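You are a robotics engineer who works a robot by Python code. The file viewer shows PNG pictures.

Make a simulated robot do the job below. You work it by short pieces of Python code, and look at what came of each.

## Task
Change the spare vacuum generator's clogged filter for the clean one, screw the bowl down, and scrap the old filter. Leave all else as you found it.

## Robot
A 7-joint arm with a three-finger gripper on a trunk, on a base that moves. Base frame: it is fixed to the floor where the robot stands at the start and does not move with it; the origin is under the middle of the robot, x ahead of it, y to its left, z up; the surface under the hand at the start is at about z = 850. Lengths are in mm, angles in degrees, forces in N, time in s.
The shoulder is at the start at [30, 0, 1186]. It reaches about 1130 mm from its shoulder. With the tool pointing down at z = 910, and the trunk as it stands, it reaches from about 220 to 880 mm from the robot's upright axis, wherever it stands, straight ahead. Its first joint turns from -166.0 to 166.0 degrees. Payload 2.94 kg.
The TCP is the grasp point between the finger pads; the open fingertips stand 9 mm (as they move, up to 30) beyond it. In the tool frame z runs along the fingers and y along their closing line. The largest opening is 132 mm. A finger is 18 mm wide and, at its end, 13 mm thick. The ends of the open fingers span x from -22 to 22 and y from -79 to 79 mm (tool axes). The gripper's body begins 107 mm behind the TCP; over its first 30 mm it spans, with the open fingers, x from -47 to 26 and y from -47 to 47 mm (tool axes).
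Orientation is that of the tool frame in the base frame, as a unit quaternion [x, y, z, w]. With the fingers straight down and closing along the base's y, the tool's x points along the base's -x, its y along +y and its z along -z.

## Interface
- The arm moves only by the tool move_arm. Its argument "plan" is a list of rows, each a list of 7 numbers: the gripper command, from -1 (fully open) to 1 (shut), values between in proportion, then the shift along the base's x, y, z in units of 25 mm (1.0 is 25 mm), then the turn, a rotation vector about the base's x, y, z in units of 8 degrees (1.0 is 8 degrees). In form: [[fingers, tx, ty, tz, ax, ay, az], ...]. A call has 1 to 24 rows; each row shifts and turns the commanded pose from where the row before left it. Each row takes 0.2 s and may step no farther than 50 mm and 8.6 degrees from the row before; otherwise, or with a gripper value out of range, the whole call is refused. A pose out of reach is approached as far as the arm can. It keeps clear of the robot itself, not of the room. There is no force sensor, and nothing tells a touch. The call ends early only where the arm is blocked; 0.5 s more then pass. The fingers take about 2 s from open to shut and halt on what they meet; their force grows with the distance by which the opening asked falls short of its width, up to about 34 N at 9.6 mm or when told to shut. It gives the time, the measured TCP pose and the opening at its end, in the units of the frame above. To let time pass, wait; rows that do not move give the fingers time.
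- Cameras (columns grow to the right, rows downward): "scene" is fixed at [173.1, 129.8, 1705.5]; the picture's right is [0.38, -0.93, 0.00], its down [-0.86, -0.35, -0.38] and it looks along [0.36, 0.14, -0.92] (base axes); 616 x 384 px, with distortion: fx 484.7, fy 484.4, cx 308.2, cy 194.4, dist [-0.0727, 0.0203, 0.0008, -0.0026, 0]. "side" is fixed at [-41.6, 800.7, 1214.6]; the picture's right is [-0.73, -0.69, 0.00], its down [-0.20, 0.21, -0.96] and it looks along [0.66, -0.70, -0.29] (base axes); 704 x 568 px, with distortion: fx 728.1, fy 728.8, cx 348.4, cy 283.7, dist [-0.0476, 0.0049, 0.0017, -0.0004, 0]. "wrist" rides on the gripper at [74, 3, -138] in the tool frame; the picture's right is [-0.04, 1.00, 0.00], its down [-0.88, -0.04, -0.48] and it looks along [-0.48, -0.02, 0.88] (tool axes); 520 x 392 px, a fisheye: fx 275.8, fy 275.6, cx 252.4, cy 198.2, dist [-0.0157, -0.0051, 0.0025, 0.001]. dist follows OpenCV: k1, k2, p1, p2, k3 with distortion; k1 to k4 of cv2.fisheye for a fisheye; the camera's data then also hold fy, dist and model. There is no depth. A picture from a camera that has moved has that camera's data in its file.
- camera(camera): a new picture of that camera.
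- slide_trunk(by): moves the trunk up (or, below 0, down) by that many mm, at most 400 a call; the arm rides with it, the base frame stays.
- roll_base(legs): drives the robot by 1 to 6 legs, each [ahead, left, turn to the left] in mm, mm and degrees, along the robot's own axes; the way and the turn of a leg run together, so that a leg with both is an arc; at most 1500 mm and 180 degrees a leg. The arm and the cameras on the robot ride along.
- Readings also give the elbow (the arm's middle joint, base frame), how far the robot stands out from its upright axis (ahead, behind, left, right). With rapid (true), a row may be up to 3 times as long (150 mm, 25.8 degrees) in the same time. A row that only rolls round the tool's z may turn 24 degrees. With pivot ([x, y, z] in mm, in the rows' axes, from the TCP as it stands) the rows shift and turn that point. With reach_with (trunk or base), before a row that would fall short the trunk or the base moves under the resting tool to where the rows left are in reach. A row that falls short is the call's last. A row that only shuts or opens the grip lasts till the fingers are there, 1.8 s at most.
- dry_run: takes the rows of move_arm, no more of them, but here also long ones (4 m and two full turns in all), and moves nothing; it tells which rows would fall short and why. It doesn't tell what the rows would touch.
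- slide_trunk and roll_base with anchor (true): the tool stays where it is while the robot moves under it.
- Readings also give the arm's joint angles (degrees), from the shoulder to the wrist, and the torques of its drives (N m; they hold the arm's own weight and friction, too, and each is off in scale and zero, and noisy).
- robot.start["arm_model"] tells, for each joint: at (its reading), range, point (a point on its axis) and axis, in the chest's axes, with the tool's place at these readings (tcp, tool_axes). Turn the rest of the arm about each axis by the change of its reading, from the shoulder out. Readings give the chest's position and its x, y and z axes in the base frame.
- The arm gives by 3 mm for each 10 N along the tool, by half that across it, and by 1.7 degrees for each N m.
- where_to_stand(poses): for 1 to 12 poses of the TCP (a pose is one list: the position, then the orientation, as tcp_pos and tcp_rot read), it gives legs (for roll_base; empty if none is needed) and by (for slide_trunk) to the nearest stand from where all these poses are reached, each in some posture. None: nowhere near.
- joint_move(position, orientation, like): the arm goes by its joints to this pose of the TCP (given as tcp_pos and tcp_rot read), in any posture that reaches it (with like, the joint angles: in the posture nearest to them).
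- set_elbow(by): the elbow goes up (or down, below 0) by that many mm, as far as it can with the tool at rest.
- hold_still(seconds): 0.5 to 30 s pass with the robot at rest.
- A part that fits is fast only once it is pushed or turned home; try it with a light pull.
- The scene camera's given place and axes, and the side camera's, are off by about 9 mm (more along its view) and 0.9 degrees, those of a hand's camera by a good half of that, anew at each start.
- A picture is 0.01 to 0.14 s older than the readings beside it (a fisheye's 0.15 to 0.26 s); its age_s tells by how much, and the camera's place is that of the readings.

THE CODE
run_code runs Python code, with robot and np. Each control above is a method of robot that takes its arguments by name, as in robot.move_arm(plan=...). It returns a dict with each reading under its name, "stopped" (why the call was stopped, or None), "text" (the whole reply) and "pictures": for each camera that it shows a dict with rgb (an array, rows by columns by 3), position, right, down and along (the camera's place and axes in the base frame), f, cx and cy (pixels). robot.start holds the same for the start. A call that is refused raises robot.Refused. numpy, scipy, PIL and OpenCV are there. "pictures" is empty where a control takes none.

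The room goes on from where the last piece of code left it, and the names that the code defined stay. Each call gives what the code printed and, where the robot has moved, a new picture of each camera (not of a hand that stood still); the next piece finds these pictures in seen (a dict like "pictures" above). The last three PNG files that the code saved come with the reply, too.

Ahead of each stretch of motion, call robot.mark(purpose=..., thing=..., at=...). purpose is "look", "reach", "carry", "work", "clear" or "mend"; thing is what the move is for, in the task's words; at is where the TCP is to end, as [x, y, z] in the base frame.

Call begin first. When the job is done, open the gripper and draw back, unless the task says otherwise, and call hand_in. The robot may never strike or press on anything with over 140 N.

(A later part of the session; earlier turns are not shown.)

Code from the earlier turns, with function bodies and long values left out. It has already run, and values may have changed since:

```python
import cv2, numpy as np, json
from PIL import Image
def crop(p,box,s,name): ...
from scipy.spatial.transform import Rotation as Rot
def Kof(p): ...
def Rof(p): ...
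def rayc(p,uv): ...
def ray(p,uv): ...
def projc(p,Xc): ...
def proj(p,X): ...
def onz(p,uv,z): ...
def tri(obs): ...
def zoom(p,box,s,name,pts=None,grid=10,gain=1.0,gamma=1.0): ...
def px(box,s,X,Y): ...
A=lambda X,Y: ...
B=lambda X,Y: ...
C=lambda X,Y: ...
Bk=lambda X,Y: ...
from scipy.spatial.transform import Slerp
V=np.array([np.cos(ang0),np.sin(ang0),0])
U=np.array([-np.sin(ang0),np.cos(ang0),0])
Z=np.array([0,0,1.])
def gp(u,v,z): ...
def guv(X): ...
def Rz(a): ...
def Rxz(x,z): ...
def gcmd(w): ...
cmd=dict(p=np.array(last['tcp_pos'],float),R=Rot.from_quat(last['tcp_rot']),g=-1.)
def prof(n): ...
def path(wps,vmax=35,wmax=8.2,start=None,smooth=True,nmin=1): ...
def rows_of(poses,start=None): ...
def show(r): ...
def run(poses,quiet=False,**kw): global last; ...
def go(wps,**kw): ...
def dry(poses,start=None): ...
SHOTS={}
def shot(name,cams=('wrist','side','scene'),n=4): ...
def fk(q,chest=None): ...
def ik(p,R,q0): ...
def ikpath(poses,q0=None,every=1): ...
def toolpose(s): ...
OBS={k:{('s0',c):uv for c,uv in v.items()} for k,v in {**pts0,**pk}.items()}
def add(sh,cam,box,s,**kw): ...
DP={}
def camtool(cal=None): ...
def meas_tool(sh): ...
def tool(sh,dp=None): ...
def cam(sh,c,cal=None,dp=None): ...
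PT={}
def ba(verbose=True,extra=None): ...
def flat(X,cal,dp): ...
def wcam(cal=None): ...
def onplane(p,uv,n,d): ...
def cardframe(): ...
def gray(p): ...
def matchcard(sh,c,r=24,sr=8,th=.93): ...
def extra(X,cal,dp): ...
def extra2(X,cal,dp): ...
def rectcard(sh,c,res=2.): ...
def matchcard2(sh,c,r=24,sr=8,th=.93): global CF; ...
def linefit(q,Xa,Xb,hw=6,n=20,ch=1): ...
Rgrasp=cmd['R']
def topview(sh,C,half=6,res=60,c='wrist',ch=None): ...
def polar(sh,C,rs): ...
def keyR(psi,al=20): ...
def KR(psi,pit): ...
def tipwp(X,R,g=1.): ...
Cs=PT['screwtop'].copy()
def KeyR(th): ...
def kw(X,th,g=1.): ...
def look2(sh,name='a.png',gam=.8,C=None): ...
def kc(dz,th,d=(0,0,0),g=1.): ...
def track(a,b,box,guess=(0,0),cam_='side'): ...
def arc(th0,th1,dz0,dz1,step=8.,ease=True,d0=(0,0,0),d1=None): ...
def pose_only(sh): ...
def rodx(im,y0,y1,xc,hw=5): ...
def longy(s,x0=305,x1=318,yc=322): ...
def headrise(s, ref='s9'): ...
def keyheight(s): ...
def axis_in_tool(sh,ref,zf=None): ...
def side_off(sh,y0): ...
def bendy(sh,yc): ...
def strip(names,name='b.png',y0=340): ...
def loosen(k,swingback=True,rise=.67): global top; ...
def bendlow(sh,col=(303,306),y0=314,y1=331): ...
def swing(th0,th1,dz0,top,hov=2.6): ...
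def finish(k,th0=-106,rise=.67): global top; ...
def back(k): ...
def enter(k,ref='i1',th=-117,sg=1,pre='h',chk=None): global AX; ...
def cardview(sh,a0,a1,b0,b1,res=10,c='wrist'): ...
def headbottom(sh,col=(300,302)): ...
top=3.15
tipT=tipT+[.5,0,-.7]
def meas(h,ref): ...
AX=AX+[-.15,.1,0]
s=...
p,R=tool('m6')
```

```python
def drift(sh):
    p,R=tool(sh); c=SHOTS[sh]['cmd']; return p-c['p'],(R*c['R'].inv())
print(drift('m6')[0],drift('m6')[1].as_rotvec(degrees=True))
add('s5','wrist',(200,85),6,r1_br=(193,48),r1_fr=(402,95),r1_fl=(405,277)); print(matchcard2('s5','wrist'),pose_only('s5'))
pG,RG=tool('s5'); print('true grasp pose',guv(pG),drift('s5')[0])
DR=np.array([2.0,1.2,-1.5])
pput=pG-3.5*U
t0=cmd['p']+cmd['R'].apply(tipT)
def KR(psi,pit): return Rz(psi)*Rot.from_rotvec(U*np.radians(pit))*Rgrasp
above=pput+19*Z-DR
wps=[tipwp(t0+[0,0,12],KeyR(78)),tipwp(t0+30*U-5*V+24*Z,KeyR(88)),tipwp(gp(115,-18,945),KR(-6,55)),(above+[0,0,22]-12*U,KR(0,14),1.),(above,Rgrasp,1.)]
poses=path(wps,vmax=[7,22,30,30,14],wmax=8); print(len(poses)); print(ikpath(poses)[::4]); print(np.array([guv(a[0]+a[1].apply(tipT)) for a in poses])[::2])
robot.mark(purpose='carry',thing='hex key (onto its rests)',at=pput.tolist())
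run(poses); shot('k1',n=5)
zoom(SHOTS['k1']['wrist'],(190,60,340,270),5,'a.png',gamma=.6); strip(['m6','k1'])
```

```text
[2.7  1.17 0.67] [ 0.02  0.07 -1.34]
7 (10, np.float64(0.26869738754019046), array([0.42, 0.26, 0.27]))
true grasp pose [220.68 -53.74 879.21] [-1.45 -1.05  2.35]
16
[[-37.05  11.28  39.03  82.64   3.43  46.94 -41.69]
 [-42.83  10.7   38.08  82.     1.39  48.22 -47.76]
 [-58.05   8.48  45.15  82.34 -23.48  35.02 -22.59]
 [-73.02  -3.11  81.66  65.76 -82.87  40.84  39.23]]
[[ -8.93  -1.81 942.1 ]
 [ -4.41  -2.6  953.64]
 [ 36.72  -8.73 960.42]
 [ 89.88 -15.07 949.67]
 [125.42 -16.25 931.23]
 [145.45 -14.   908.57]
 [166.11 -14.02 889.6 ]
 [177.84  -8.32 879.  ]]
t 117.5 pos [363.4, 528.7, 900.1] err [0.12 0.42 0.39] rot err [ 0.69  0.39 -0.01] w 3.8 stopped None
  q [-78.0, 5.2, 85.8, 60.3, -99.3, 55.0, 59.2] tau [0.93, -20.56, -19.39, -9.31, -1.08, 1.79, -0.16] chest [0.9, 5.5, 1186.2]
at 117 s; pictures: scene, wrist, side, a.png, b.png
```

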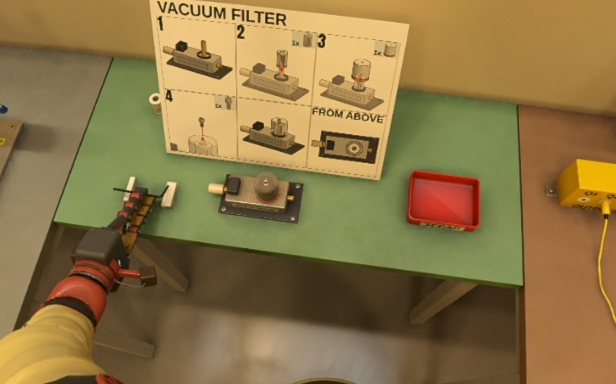

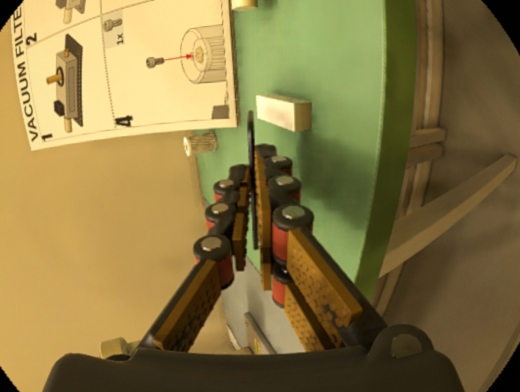

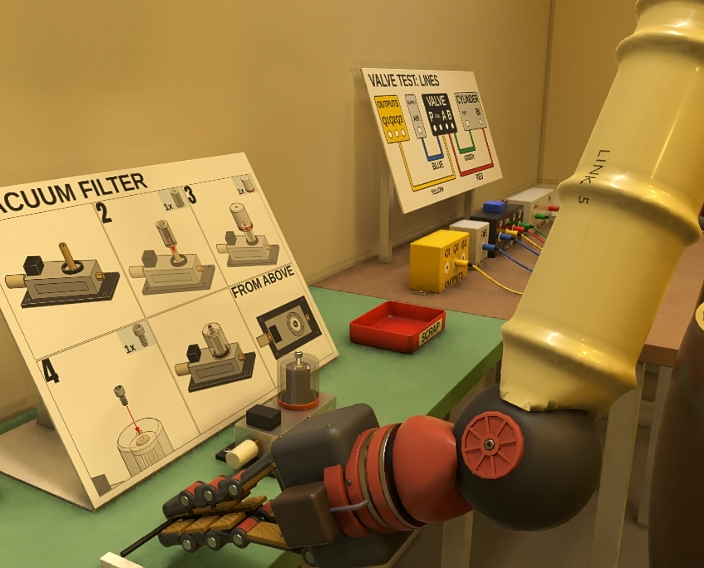

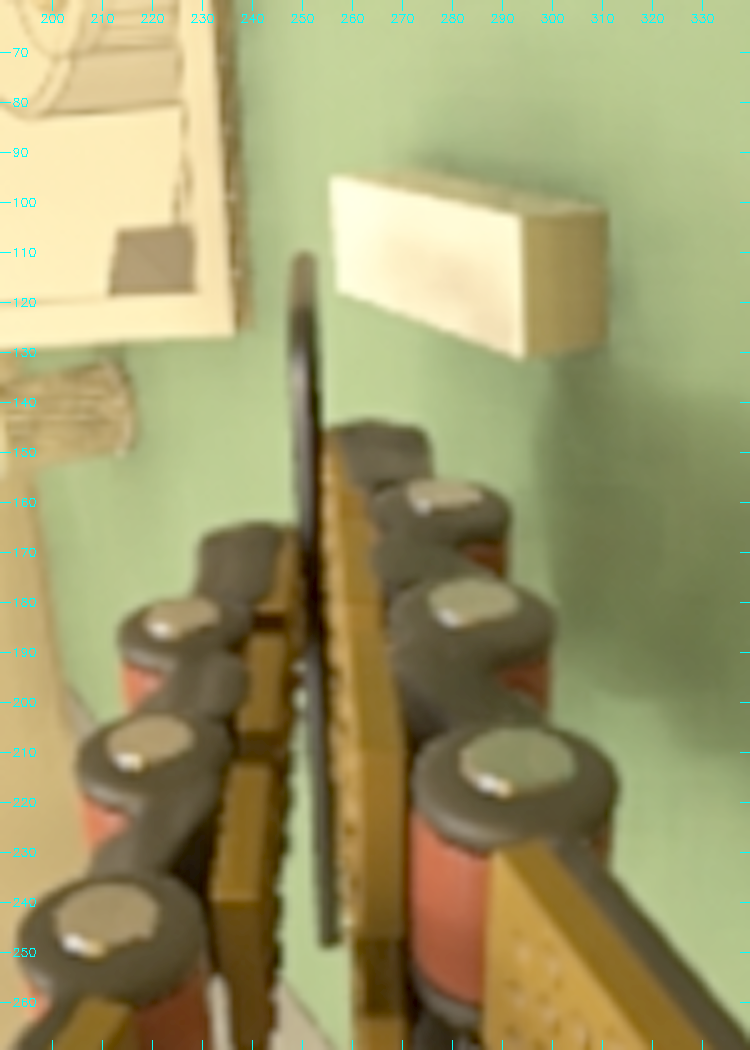

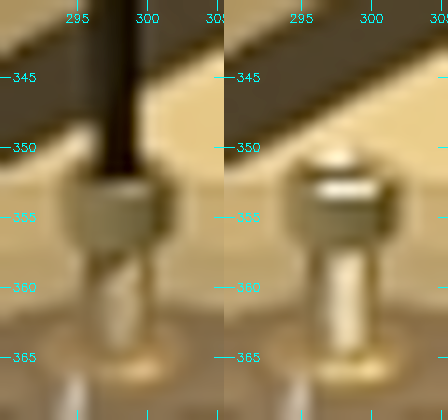

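```python
add('k1','wrist',(190,60),5,r1_br=(329,177),r1_fr=(524,212),r1_fl=(525,360),r1_bl=(336,293)); print(matchcard2('k1','wrist'),pose_only('k1'),DP['k1'])
p,R=tool('k1'); print(guv(p),guv(pput),(R*RG.inv()).as_rotvec(degrees=True))
w=wcam(); tt=onplane(w,(250.1,110.2),[0,0,1],53.8)-[2.05,0,0]; print(tt,guv(p+R.apply(tt)), guv(p+R.apply([-58,-.4,23.5])))
```

```text
9 (13, np.float64(0.23935977969512076), array([0.38, 0.23, 0.31])) [-0.61  0.02 -0.73 -0.05 -0.14  0.1 ]
[216.97 -55.28 899.4 ] [217.18 -53.74 879.21] [ 0.81  0.11 -0.14]
[36.45 -0.41 53.8 ] [180.12  -7.27 875.72] [274.78 -33.2  890.09]
at 117 s; pictures: none, as the robot has not moved
```

```python
b=cmd['p'].copy()
go([(b-9*Z+1.5*V,Rgrasp,1.),(b-19.8*Z-0.5*V,Rgrasp,1.)],vmax=[6,4])
shot('k2',n=3)
robot.mark(purpose='clear',thing='hex key',at=(cmd['p']-30*V+15*Z).tolist())
run([(cmd['p'].copy(),Rgrasp,gcmd(10.5))])
shot('k3',n=4)
Image.fromarray(np.hstack([zoom(SHOTS[s]['wrist'],(200,85,310,270),6,None,gamma=.6) for s in ('k2','k3')])).save('a.png')
Image.fromarray(np.vstack([zoom(SHOTS[s]['side'],(120,495,260,568),8,None,gamma=.6) for s in ('k2','k3')])).save('b.png')
```

```text
t 119.3 pos [364.8, 527.7, 879.6] err [ 2.   -0.46 -0.31] rot err [ 0.43  0.07 -0.  ] w 4.5 stopped None
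  q [-78.1, 8.3, 86.4, 58.0, -100.3, 55.5, 60.7] tau [0.65, -21.52, -17.12, -8.24, -0.63, 1.42, -0.11] chest [0.8, 5.8, 1186.1]
t 120.1 pos [365.0, 527.3, 879.4] err [ 2.2  -0.86 -0.51] rot err [ 0.35  0.21 -0.06] w 10.6 stopped None
  q [-78.0, 8.3, 86.4, 58.1, -100.3, 55.4, 60.6] tau [0.58, -20.25, -19.56, -10.12, -0.98, 1.88, 0.05] chest [0.9, 5.9, 1186.1]
at 120 s; pictures: scene, wrist, side, a.png, b.png
```

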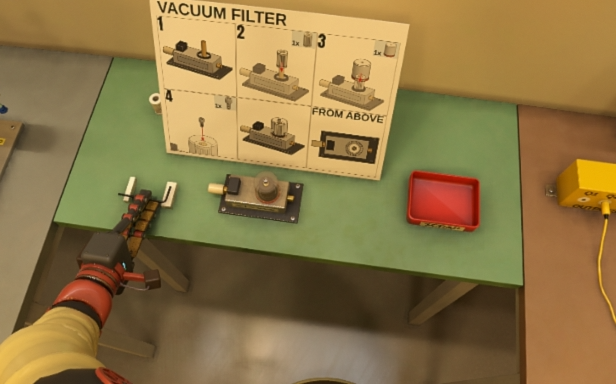

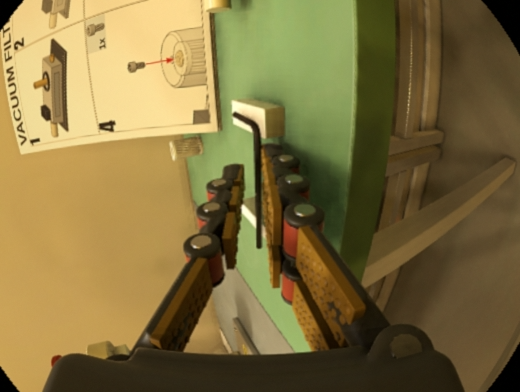

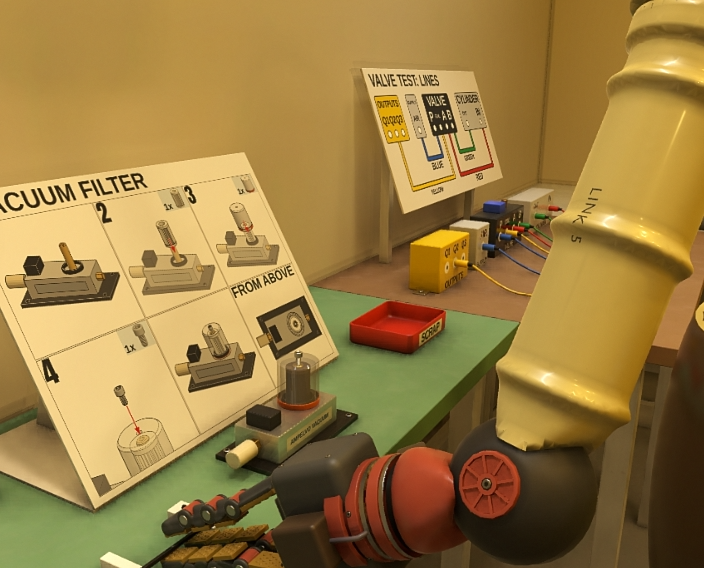

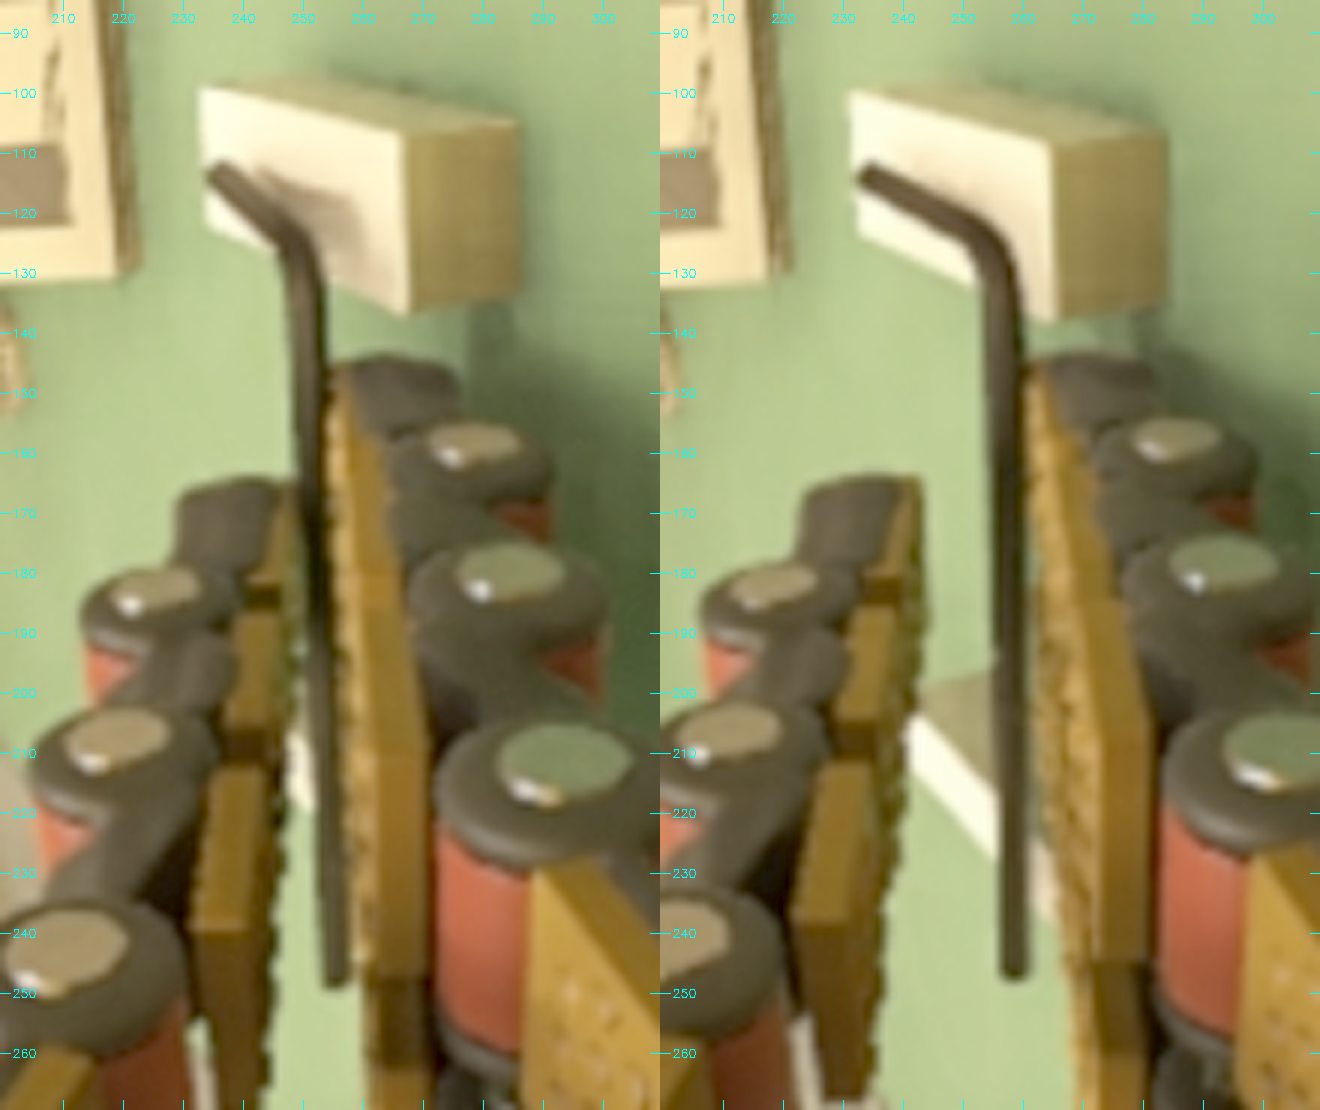

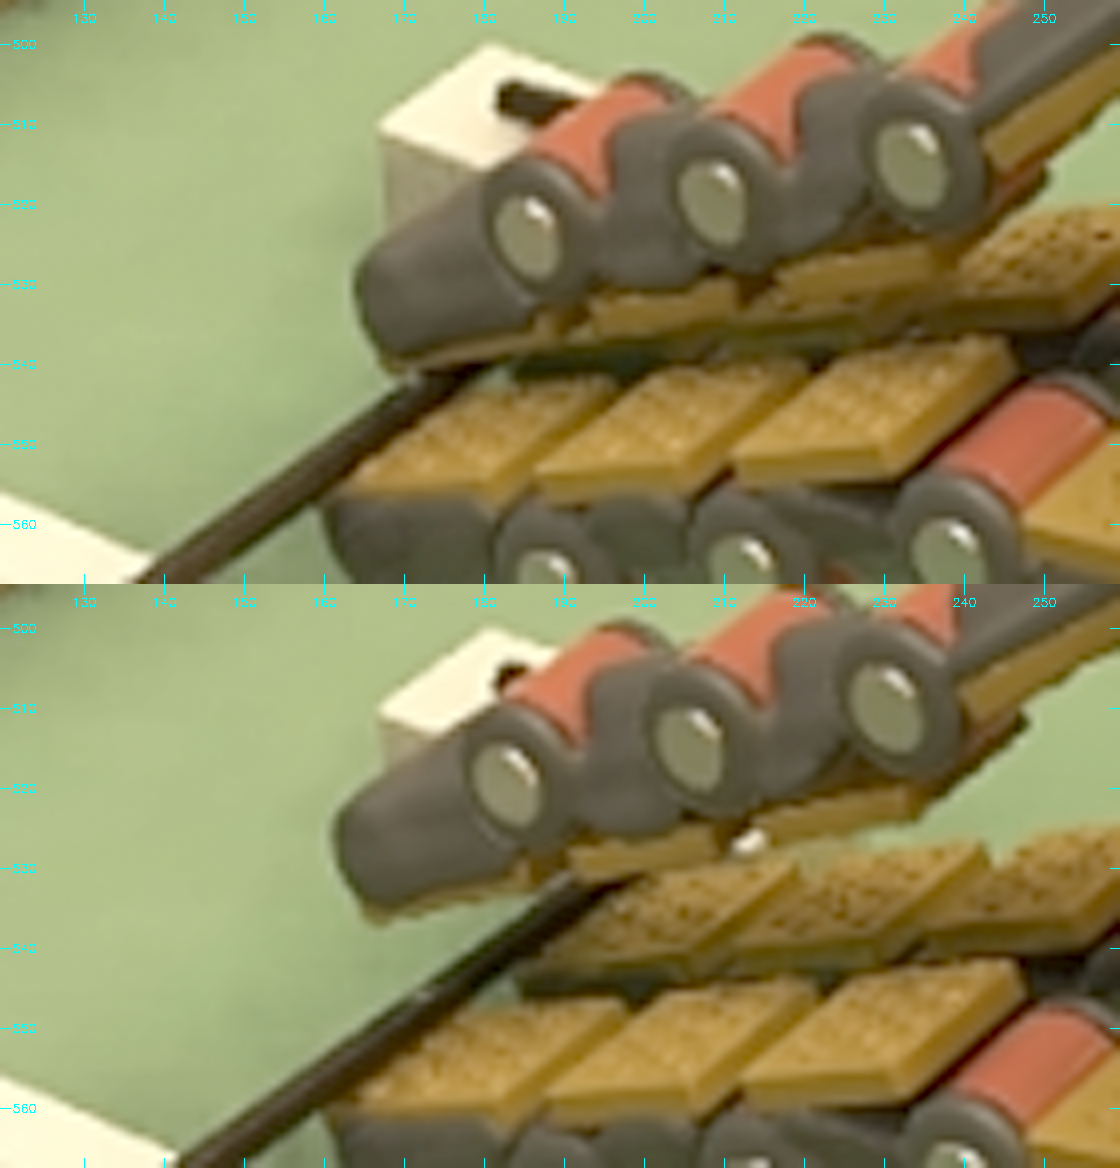

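```python
add('k3','wrist',(200,85),6,r1_br=(850-660,90),r1_fr=(1055-660,143),r1_fl=(1056-660,324),r1_bl=(857-660,233)); print(matchcard2('k3','wrist'),pose_only('k3'))
pK2,RK2=tool('k3'); print('key put-down pose',guv(pK2),drift('k3')[0])
Rv=Rxz(-U,-Z)
C0=np.array([Cs[0],Cs[1],0])
DR=np.array([1.8,.6,-.8])
b=cmd['p'].copy(); g0=cmd['g']
sl=Slerp([0,1],Rot.concatenate([Rgrasp,Rv]))
wps=[(b-14*V+4.5*Z,Rgrasp,g0),(b-26*V+30*Z-10*U,sl(.1),gcmd(20)),(gp(110,-55,975),sl(.62),gcmd(50)),(C0+30*U-5*V+990*Z-DR,sl(.95),gcmd(62)),(C0+978*Z-DR,Rv,gcmd(62))]
poses=path(wps,vmax=[8,18,35,35,20],wmax=8); print(len(poses)); print(np.array([guv(a[0]+a[1].apply([0,0,30])) for a in poses])[::2])
robot.mark(purpose='reach',thing='bowl',at=(C0+934*Z).tolist())
run(poses); shot('b1',n=5)
zoom(SHOTS['b1']['wrist'],(160,60,360,260),5,'a.png',gamma=.8)
zoom(SHOTS['b1']['side'],(235,300,365,430),8,'b.png',gamma=.7)
```

```text
8 (12, np.float64(0.3452530732506625), array([0.41, 0.26, 0.26]))
key put-down pose [215.69 -54.97 879.1 ] [ 1.66 -0.43 -0.82]
15
[[216.09 -31.9  867.53]
 [215.85 -43.84 871.81]
 [200.19 -56.04 896.96]
 [156.73 -48.88 920.52]
 [113.26 -43.06 945.63]
 [ 57.35 -20.24 955.02]
 [  8.72  -3.71 955.71]
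 [ -8.51  -1.8  948.8 ]]
t 123.9 pos [472.9, 323.5, 979.9] err [ 1.54 -0.11  1.1 ] rot err [ 0.05  0.25 -0.33] w 61.6 stopped None
  q [-36.0, 16.1, 26.2, 97.3, 0.3, 40.1, -68.1] tau [1.07, -22.61, -18.92, -11.17, -0.11, 0.06, -0.18] chest [4.6, 3.8, 1185.8]
at 124 s; pictures: scene, wrist, side, a.png, b.png
```

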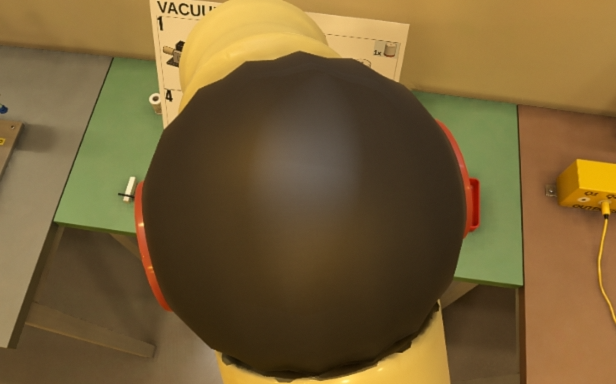

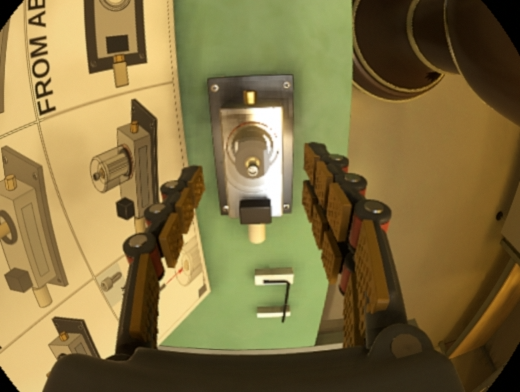

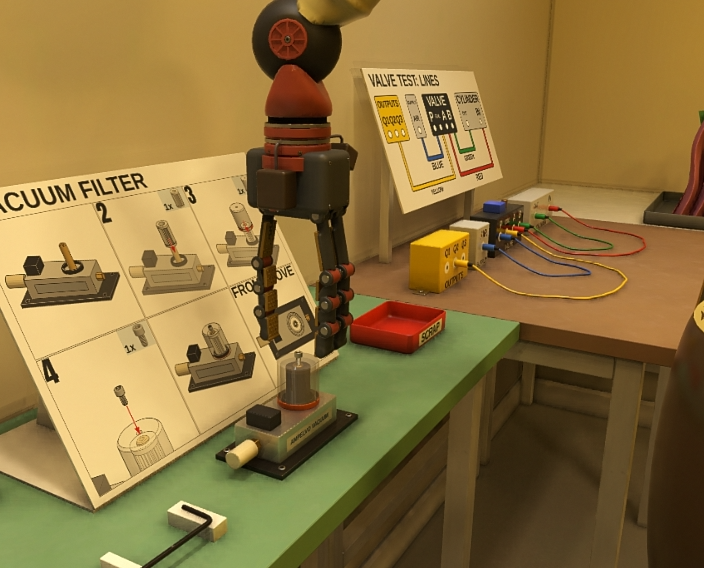

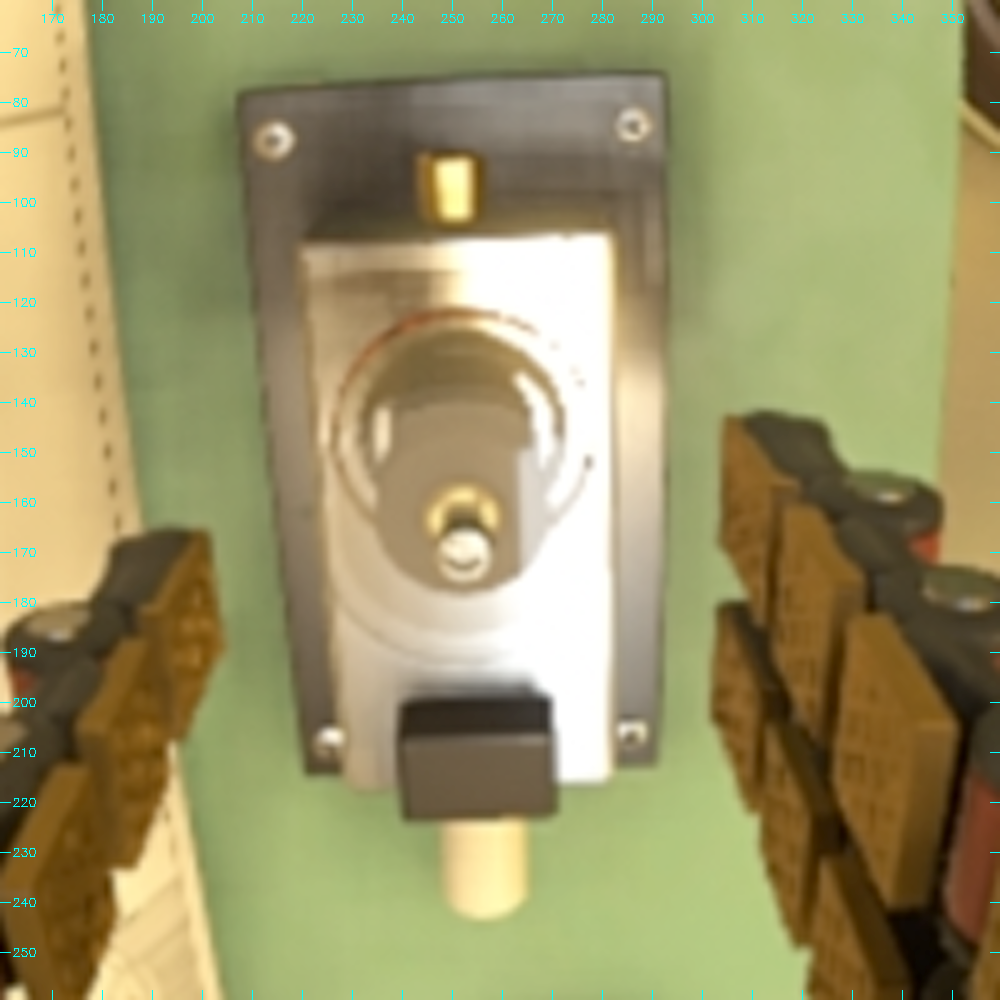

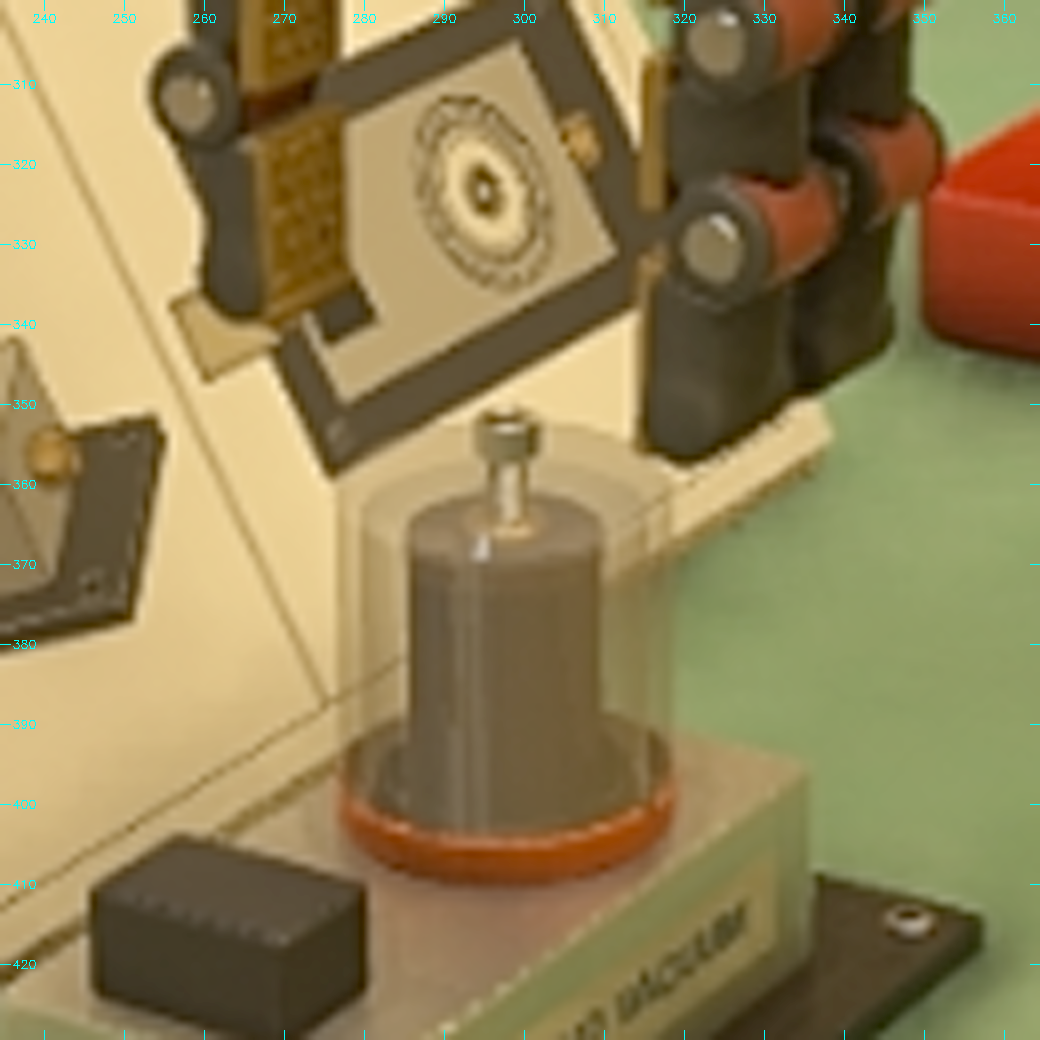

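```python
add('b1','wrist',(160,60),5,b_br=(274,140),b_fr=(632,125),b_bl=(330,743),b_fl=(632,735),pl_br=(237,93),pl_fr=(667,72),pl_fl=(660,767),pl_bl=(304,775))
print(matchcard2('b1','wrist'))
KEEP=('s0','s1','s2','s3','s4','s7','s8','b1')
_OBS=OBS
OBS={k:{v:uv for v,uv in o.items() if v[0] in KEEP} for k,o in _OBS.items()}
ba(extra=extra2); OBS=_OBS
Cs=PT['screwtop'].copy(); C0=np.array([Cs[0],Cs[1],0]); print('axis',Cs,guv(Cs))
for k in ('pl_fl','pl_fr','pl_br','pl_bl','body_fl','body_fr','r1_fl','r1_bl'): print(k,guv(PT[k]))
p,R=tool('b1'); print('axis in tool',R.inv().apply(Cs-p),R.inv().apply(C0+886*Z-p),drift('b1')[0],drift('b1')[1].as_rotvec(degrees=True))
qs=cam('s0','side')
def circ(C,r,n=60,R_=None):
    t=np.linspace(0,2*np.pi,n,endpoint=False); P_=r*np.c_[np.cos(t),np.sin(t),0*t]
    return np.array(C)+(P_ if R_ is None else R_.apply(P_))
pts=np.vstack([circ(C0+886*Z,22),circ(C0+933*Z,22),circ(C0+926.5*Z,12.5,40)])
zoom(SHOTS['b1']['side'],(268,345,328,415),14,'b.png',gamma=.8,pts=proj(qs,pts))
zoom(SHOTS['b1']['wrist'],(215,115,290,200),12,'a.png',gamma=1.3,pts=proj(cam('b1','wrist'),pts))
```

```text
9
wrist [ 0.38  0.31  1.16  0.32 -0.62 -0.14] sd [0.37 0.4  0.68 0.08 0.08 0.11]
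side [-1.54  0.62  3.99 -0.73  0.11 -0.19] sd [1.45 1.52 1.54 0.08 0.13 0.12]
scene [ 2.9  -3.67 -7.65  0.08 -0.41 -0.19] sd [2.49 2.18 1.84 0.13 0.17 0.13]
b1 [-0.06 -0.21  0.13  0.11 -0.04 -0.11]
s0 [ 0.06  0.39 -0.16 -0.02  0.04 -0.01]
s1 [-0.07  0.34 -0.91  0.02  0.09 -0.  ]
s2 [ 0.6  -0.57 -0.35 -0.05 -0.01  0.04]
s3 [-0.31 -0.03 -0.61  0.01  0.15 -0.1 ]
s4 [-0.23  0.63  0.46 -0.01 -0.11  0.07]
s7 [ 0.31 -0.43  0.9  -0.04 -0.1  -0.15]
s8 [-0.26 -0.06  0.54  0.   -0.01  0.31]
('s0', 'scene') 56 rms 0.15 []
('s0', 'side') 57 rms 0.15 []
('s0', 'wrist') 22 rms 0.17 []
('s1', 'wrist') 27 rms 0.11 []
('s2', 'wrist') 13 rms 0.31 []
('s7', 'wrist') 16 rms 0.21 []
('s8', 'wrist') 23 rms 0.14 []
('b1', 'wrist') 17 rms 0.19 []
('s3', 'wrist') 10 rms 0.15 []
('s4', 'wrist') 12 rms 0.16 []
axis [473.45 324.33 937.64] [ -8.33   0.41 937.64]
pl_fl [ 81.64 -38.95 855.45]
pl_fr [-67.85 -39.61 854.99]
pl_br [-67.99  39.74 854.21]
pl_bl [ 81.31  40.52 854.88]
body_fl [ 65.91 -25.45 885.95]
body_fr [-42.09 -25.67 885.32]
r1_fl [187.53 -43.32 863.51]
r1_bl [188.02   5.76 863.77]
axis in tool [-0.74 -0.69 41.08] [-0.6  -0.76 92.72] [ 1.67 -0.26 -0.08] [ 0.14  0.11 -0.46]
at 124 s; pictures: b.png, a.png
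```

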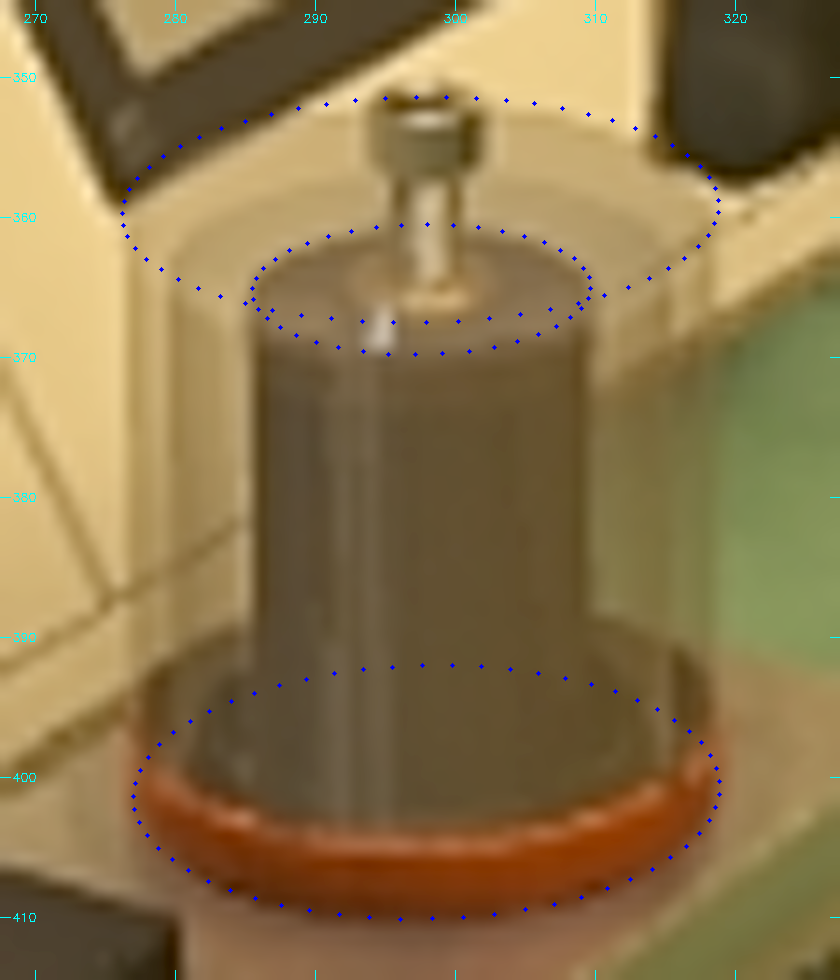

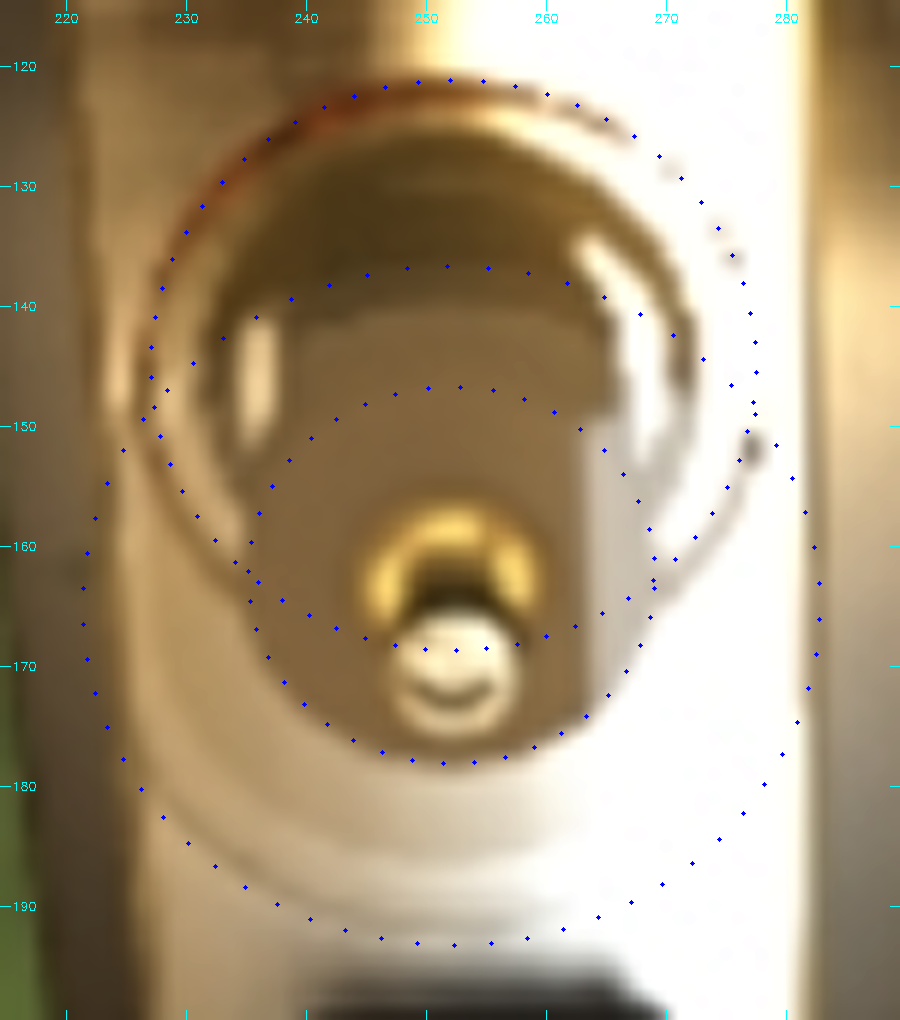

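```python
pb=cmd['p']+cmd['R'].apply([-1.0,-.5,0]); pb[2]=934
go([(pb+12*Z,Rv,gcmd(52)),(pb,Rv,gcmd(50))],vmax=[14,8])
run([(pb,Rv,gcmd(37))]); shot('b2',n=4)
robot.mark(purpose='carry',thing='bowl',at=gp(-135,-35,900).tolist())
go([(pb+9*Z,Rv,gcmd(37))],vmax=3); shot('b3',n=4)
Image.fromarray(np.hstack([zoom(SHOTS[s]['side'],(255,330,345,420),8,None,gamma=.7) for s in ('b2','b3')])).save('b.png')
Image.fromarray(np.hstack([zoom(SHOTS[s]['wrist'],(195,110,315,240),6,None,gamma=.8) for s in ('b2','b3')])).save('a.png')
```

```text
t 125.3 pos [473.7, 323.8, 933.4] err [ 2.1 -0.9 -0.6] rot err [-0.2   0.3  -0.49] w 49.9 stopped None
  q [-36.1, 19.7, 28.3, 96.2, 0.2, 35.9, -67.9] tau [1.64, -23.42, -19.01, -10.23, 0.01, 0.02, -0.11] chest [4.7, 4.0, 1185.8]
t 126.3 pos [473.3, 323.5, 933.9] err [ 1.7 -1.2 -0.1] rot err [ 0.09 -0.07 -0.49] w 42.8 stopped None
  q [-36.2, 19.3, 28.5, 96.5, -0.1, 35.3, -67.6] tau [-1.62, -23.37, -16.82, -8.73, 0.15, 0.22, -0.06] chest [5.0, 3.8, 1185.9]
t 127.3 pos [472.8, 325.2, 942.6] err [ 1.2  0.5 -0.4] rot err [ 0.    0.   -0.49] w 42.8 stopped None
  q [-36.1, 18.7, 28.1, 96.6, 0.0, 36.3, -67.7] tau [0.82, -23.43, -18.7, -10.42, -0.11, 0.15, -0.03] chest [4.6, 3.9, 1185.8]
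at 127 s; pictures: scene, wrist, side, b.png, a.png
```

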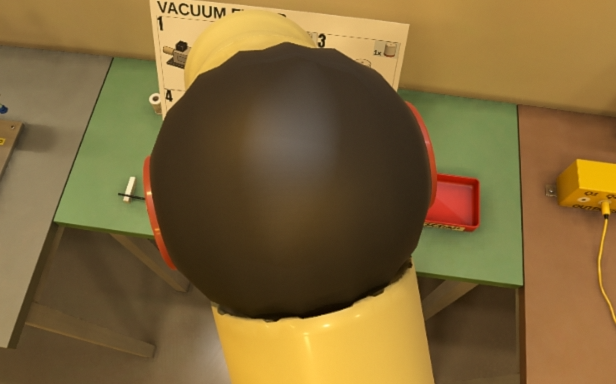

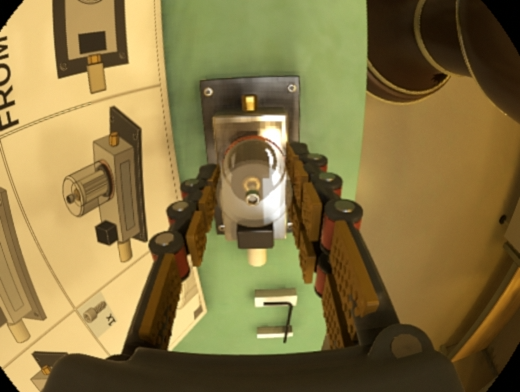

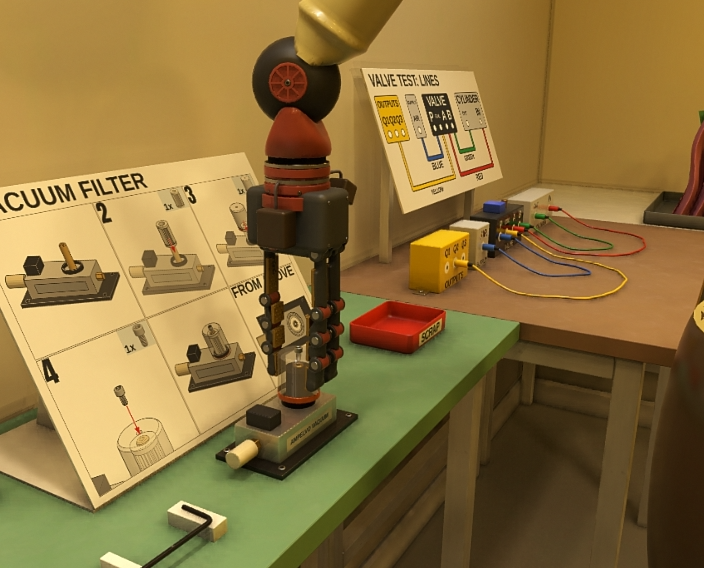

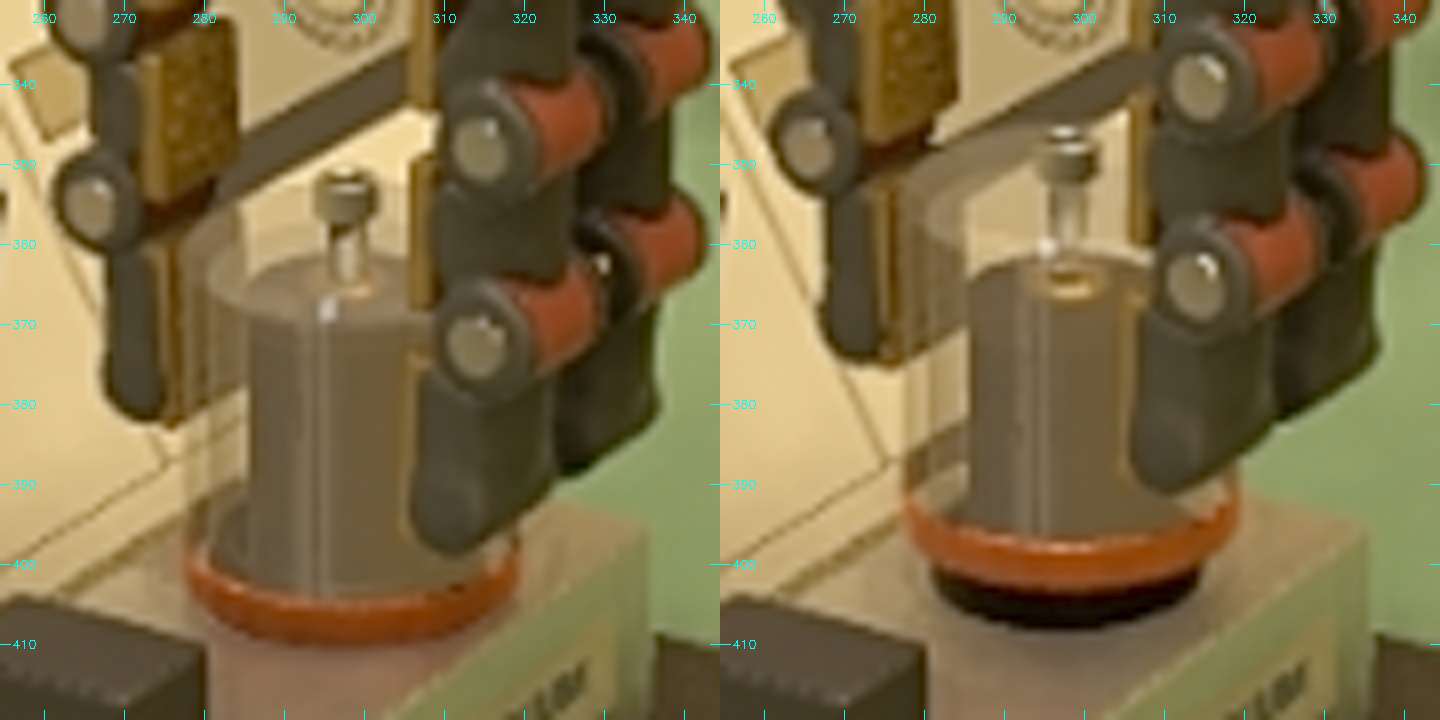

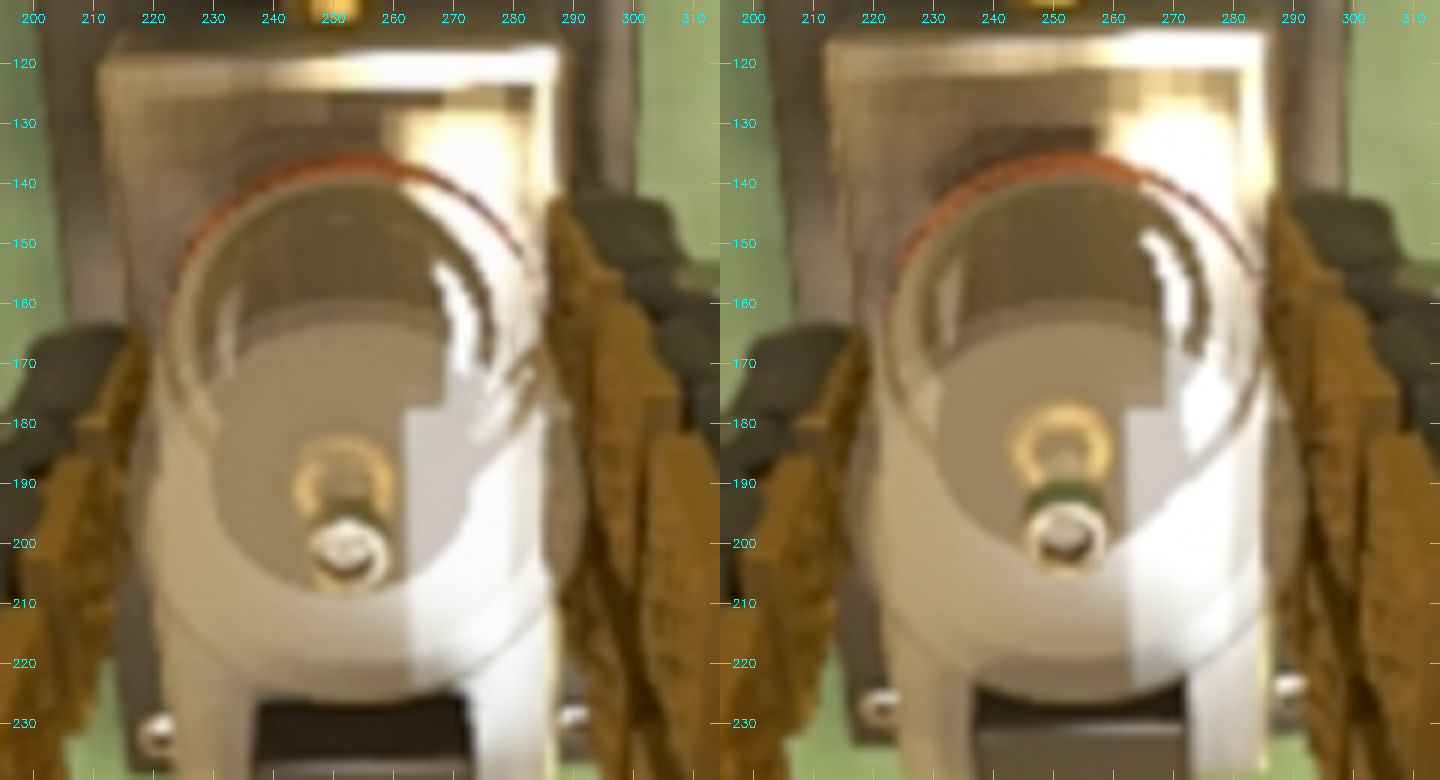

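```python
gB=gcmd(37)
park=gp(-128,-25,0)
wps=[(pb+52*Z,Rv,gB),(pb+62*Z-18*U-3*V,Rv,gB),(park+25*U+5*V+975*Z,Rv,gB),(park+935*Z,Rv,gB),(park+905*Z,Rv,gB),(park+899.3*Z,Rv,gB)]
poses=path(wps,vmax=[14,20,28,25,14,4]); print(len(poses))
run(poses); shot('b4',n=4)
uv=proj(cam('b4','side'),park+860*Z); zoom(SHOTS['b4']['side'],(uv[0]-50,uv[1]-70,uv[0]+50,uv[1]+30),9,'b.png',gamma=.7)
zoom(SHOTS['b4']['wrist'],(195,110,315,240),7,'a.png',gamma=.8)
```

```text
15
t 130.5 pos [478.9, 201.2, 898.1] err [ 0.51 -0.89 -1.2 ] rot err [ 0.03  0.41 -0.49] w 42.8 stopped None
  q [-24.0, 16.1, 33.2, 102.9, 0.3, 27.8, -80.1] tau [-0.06, -22.43, -16.38, -8.05, -0.18, 0.04, -0.01] chest [5.1, 3.2, 1185.6]
at 130 s; pictures: scene, wrist, side, b.png, a.png
```

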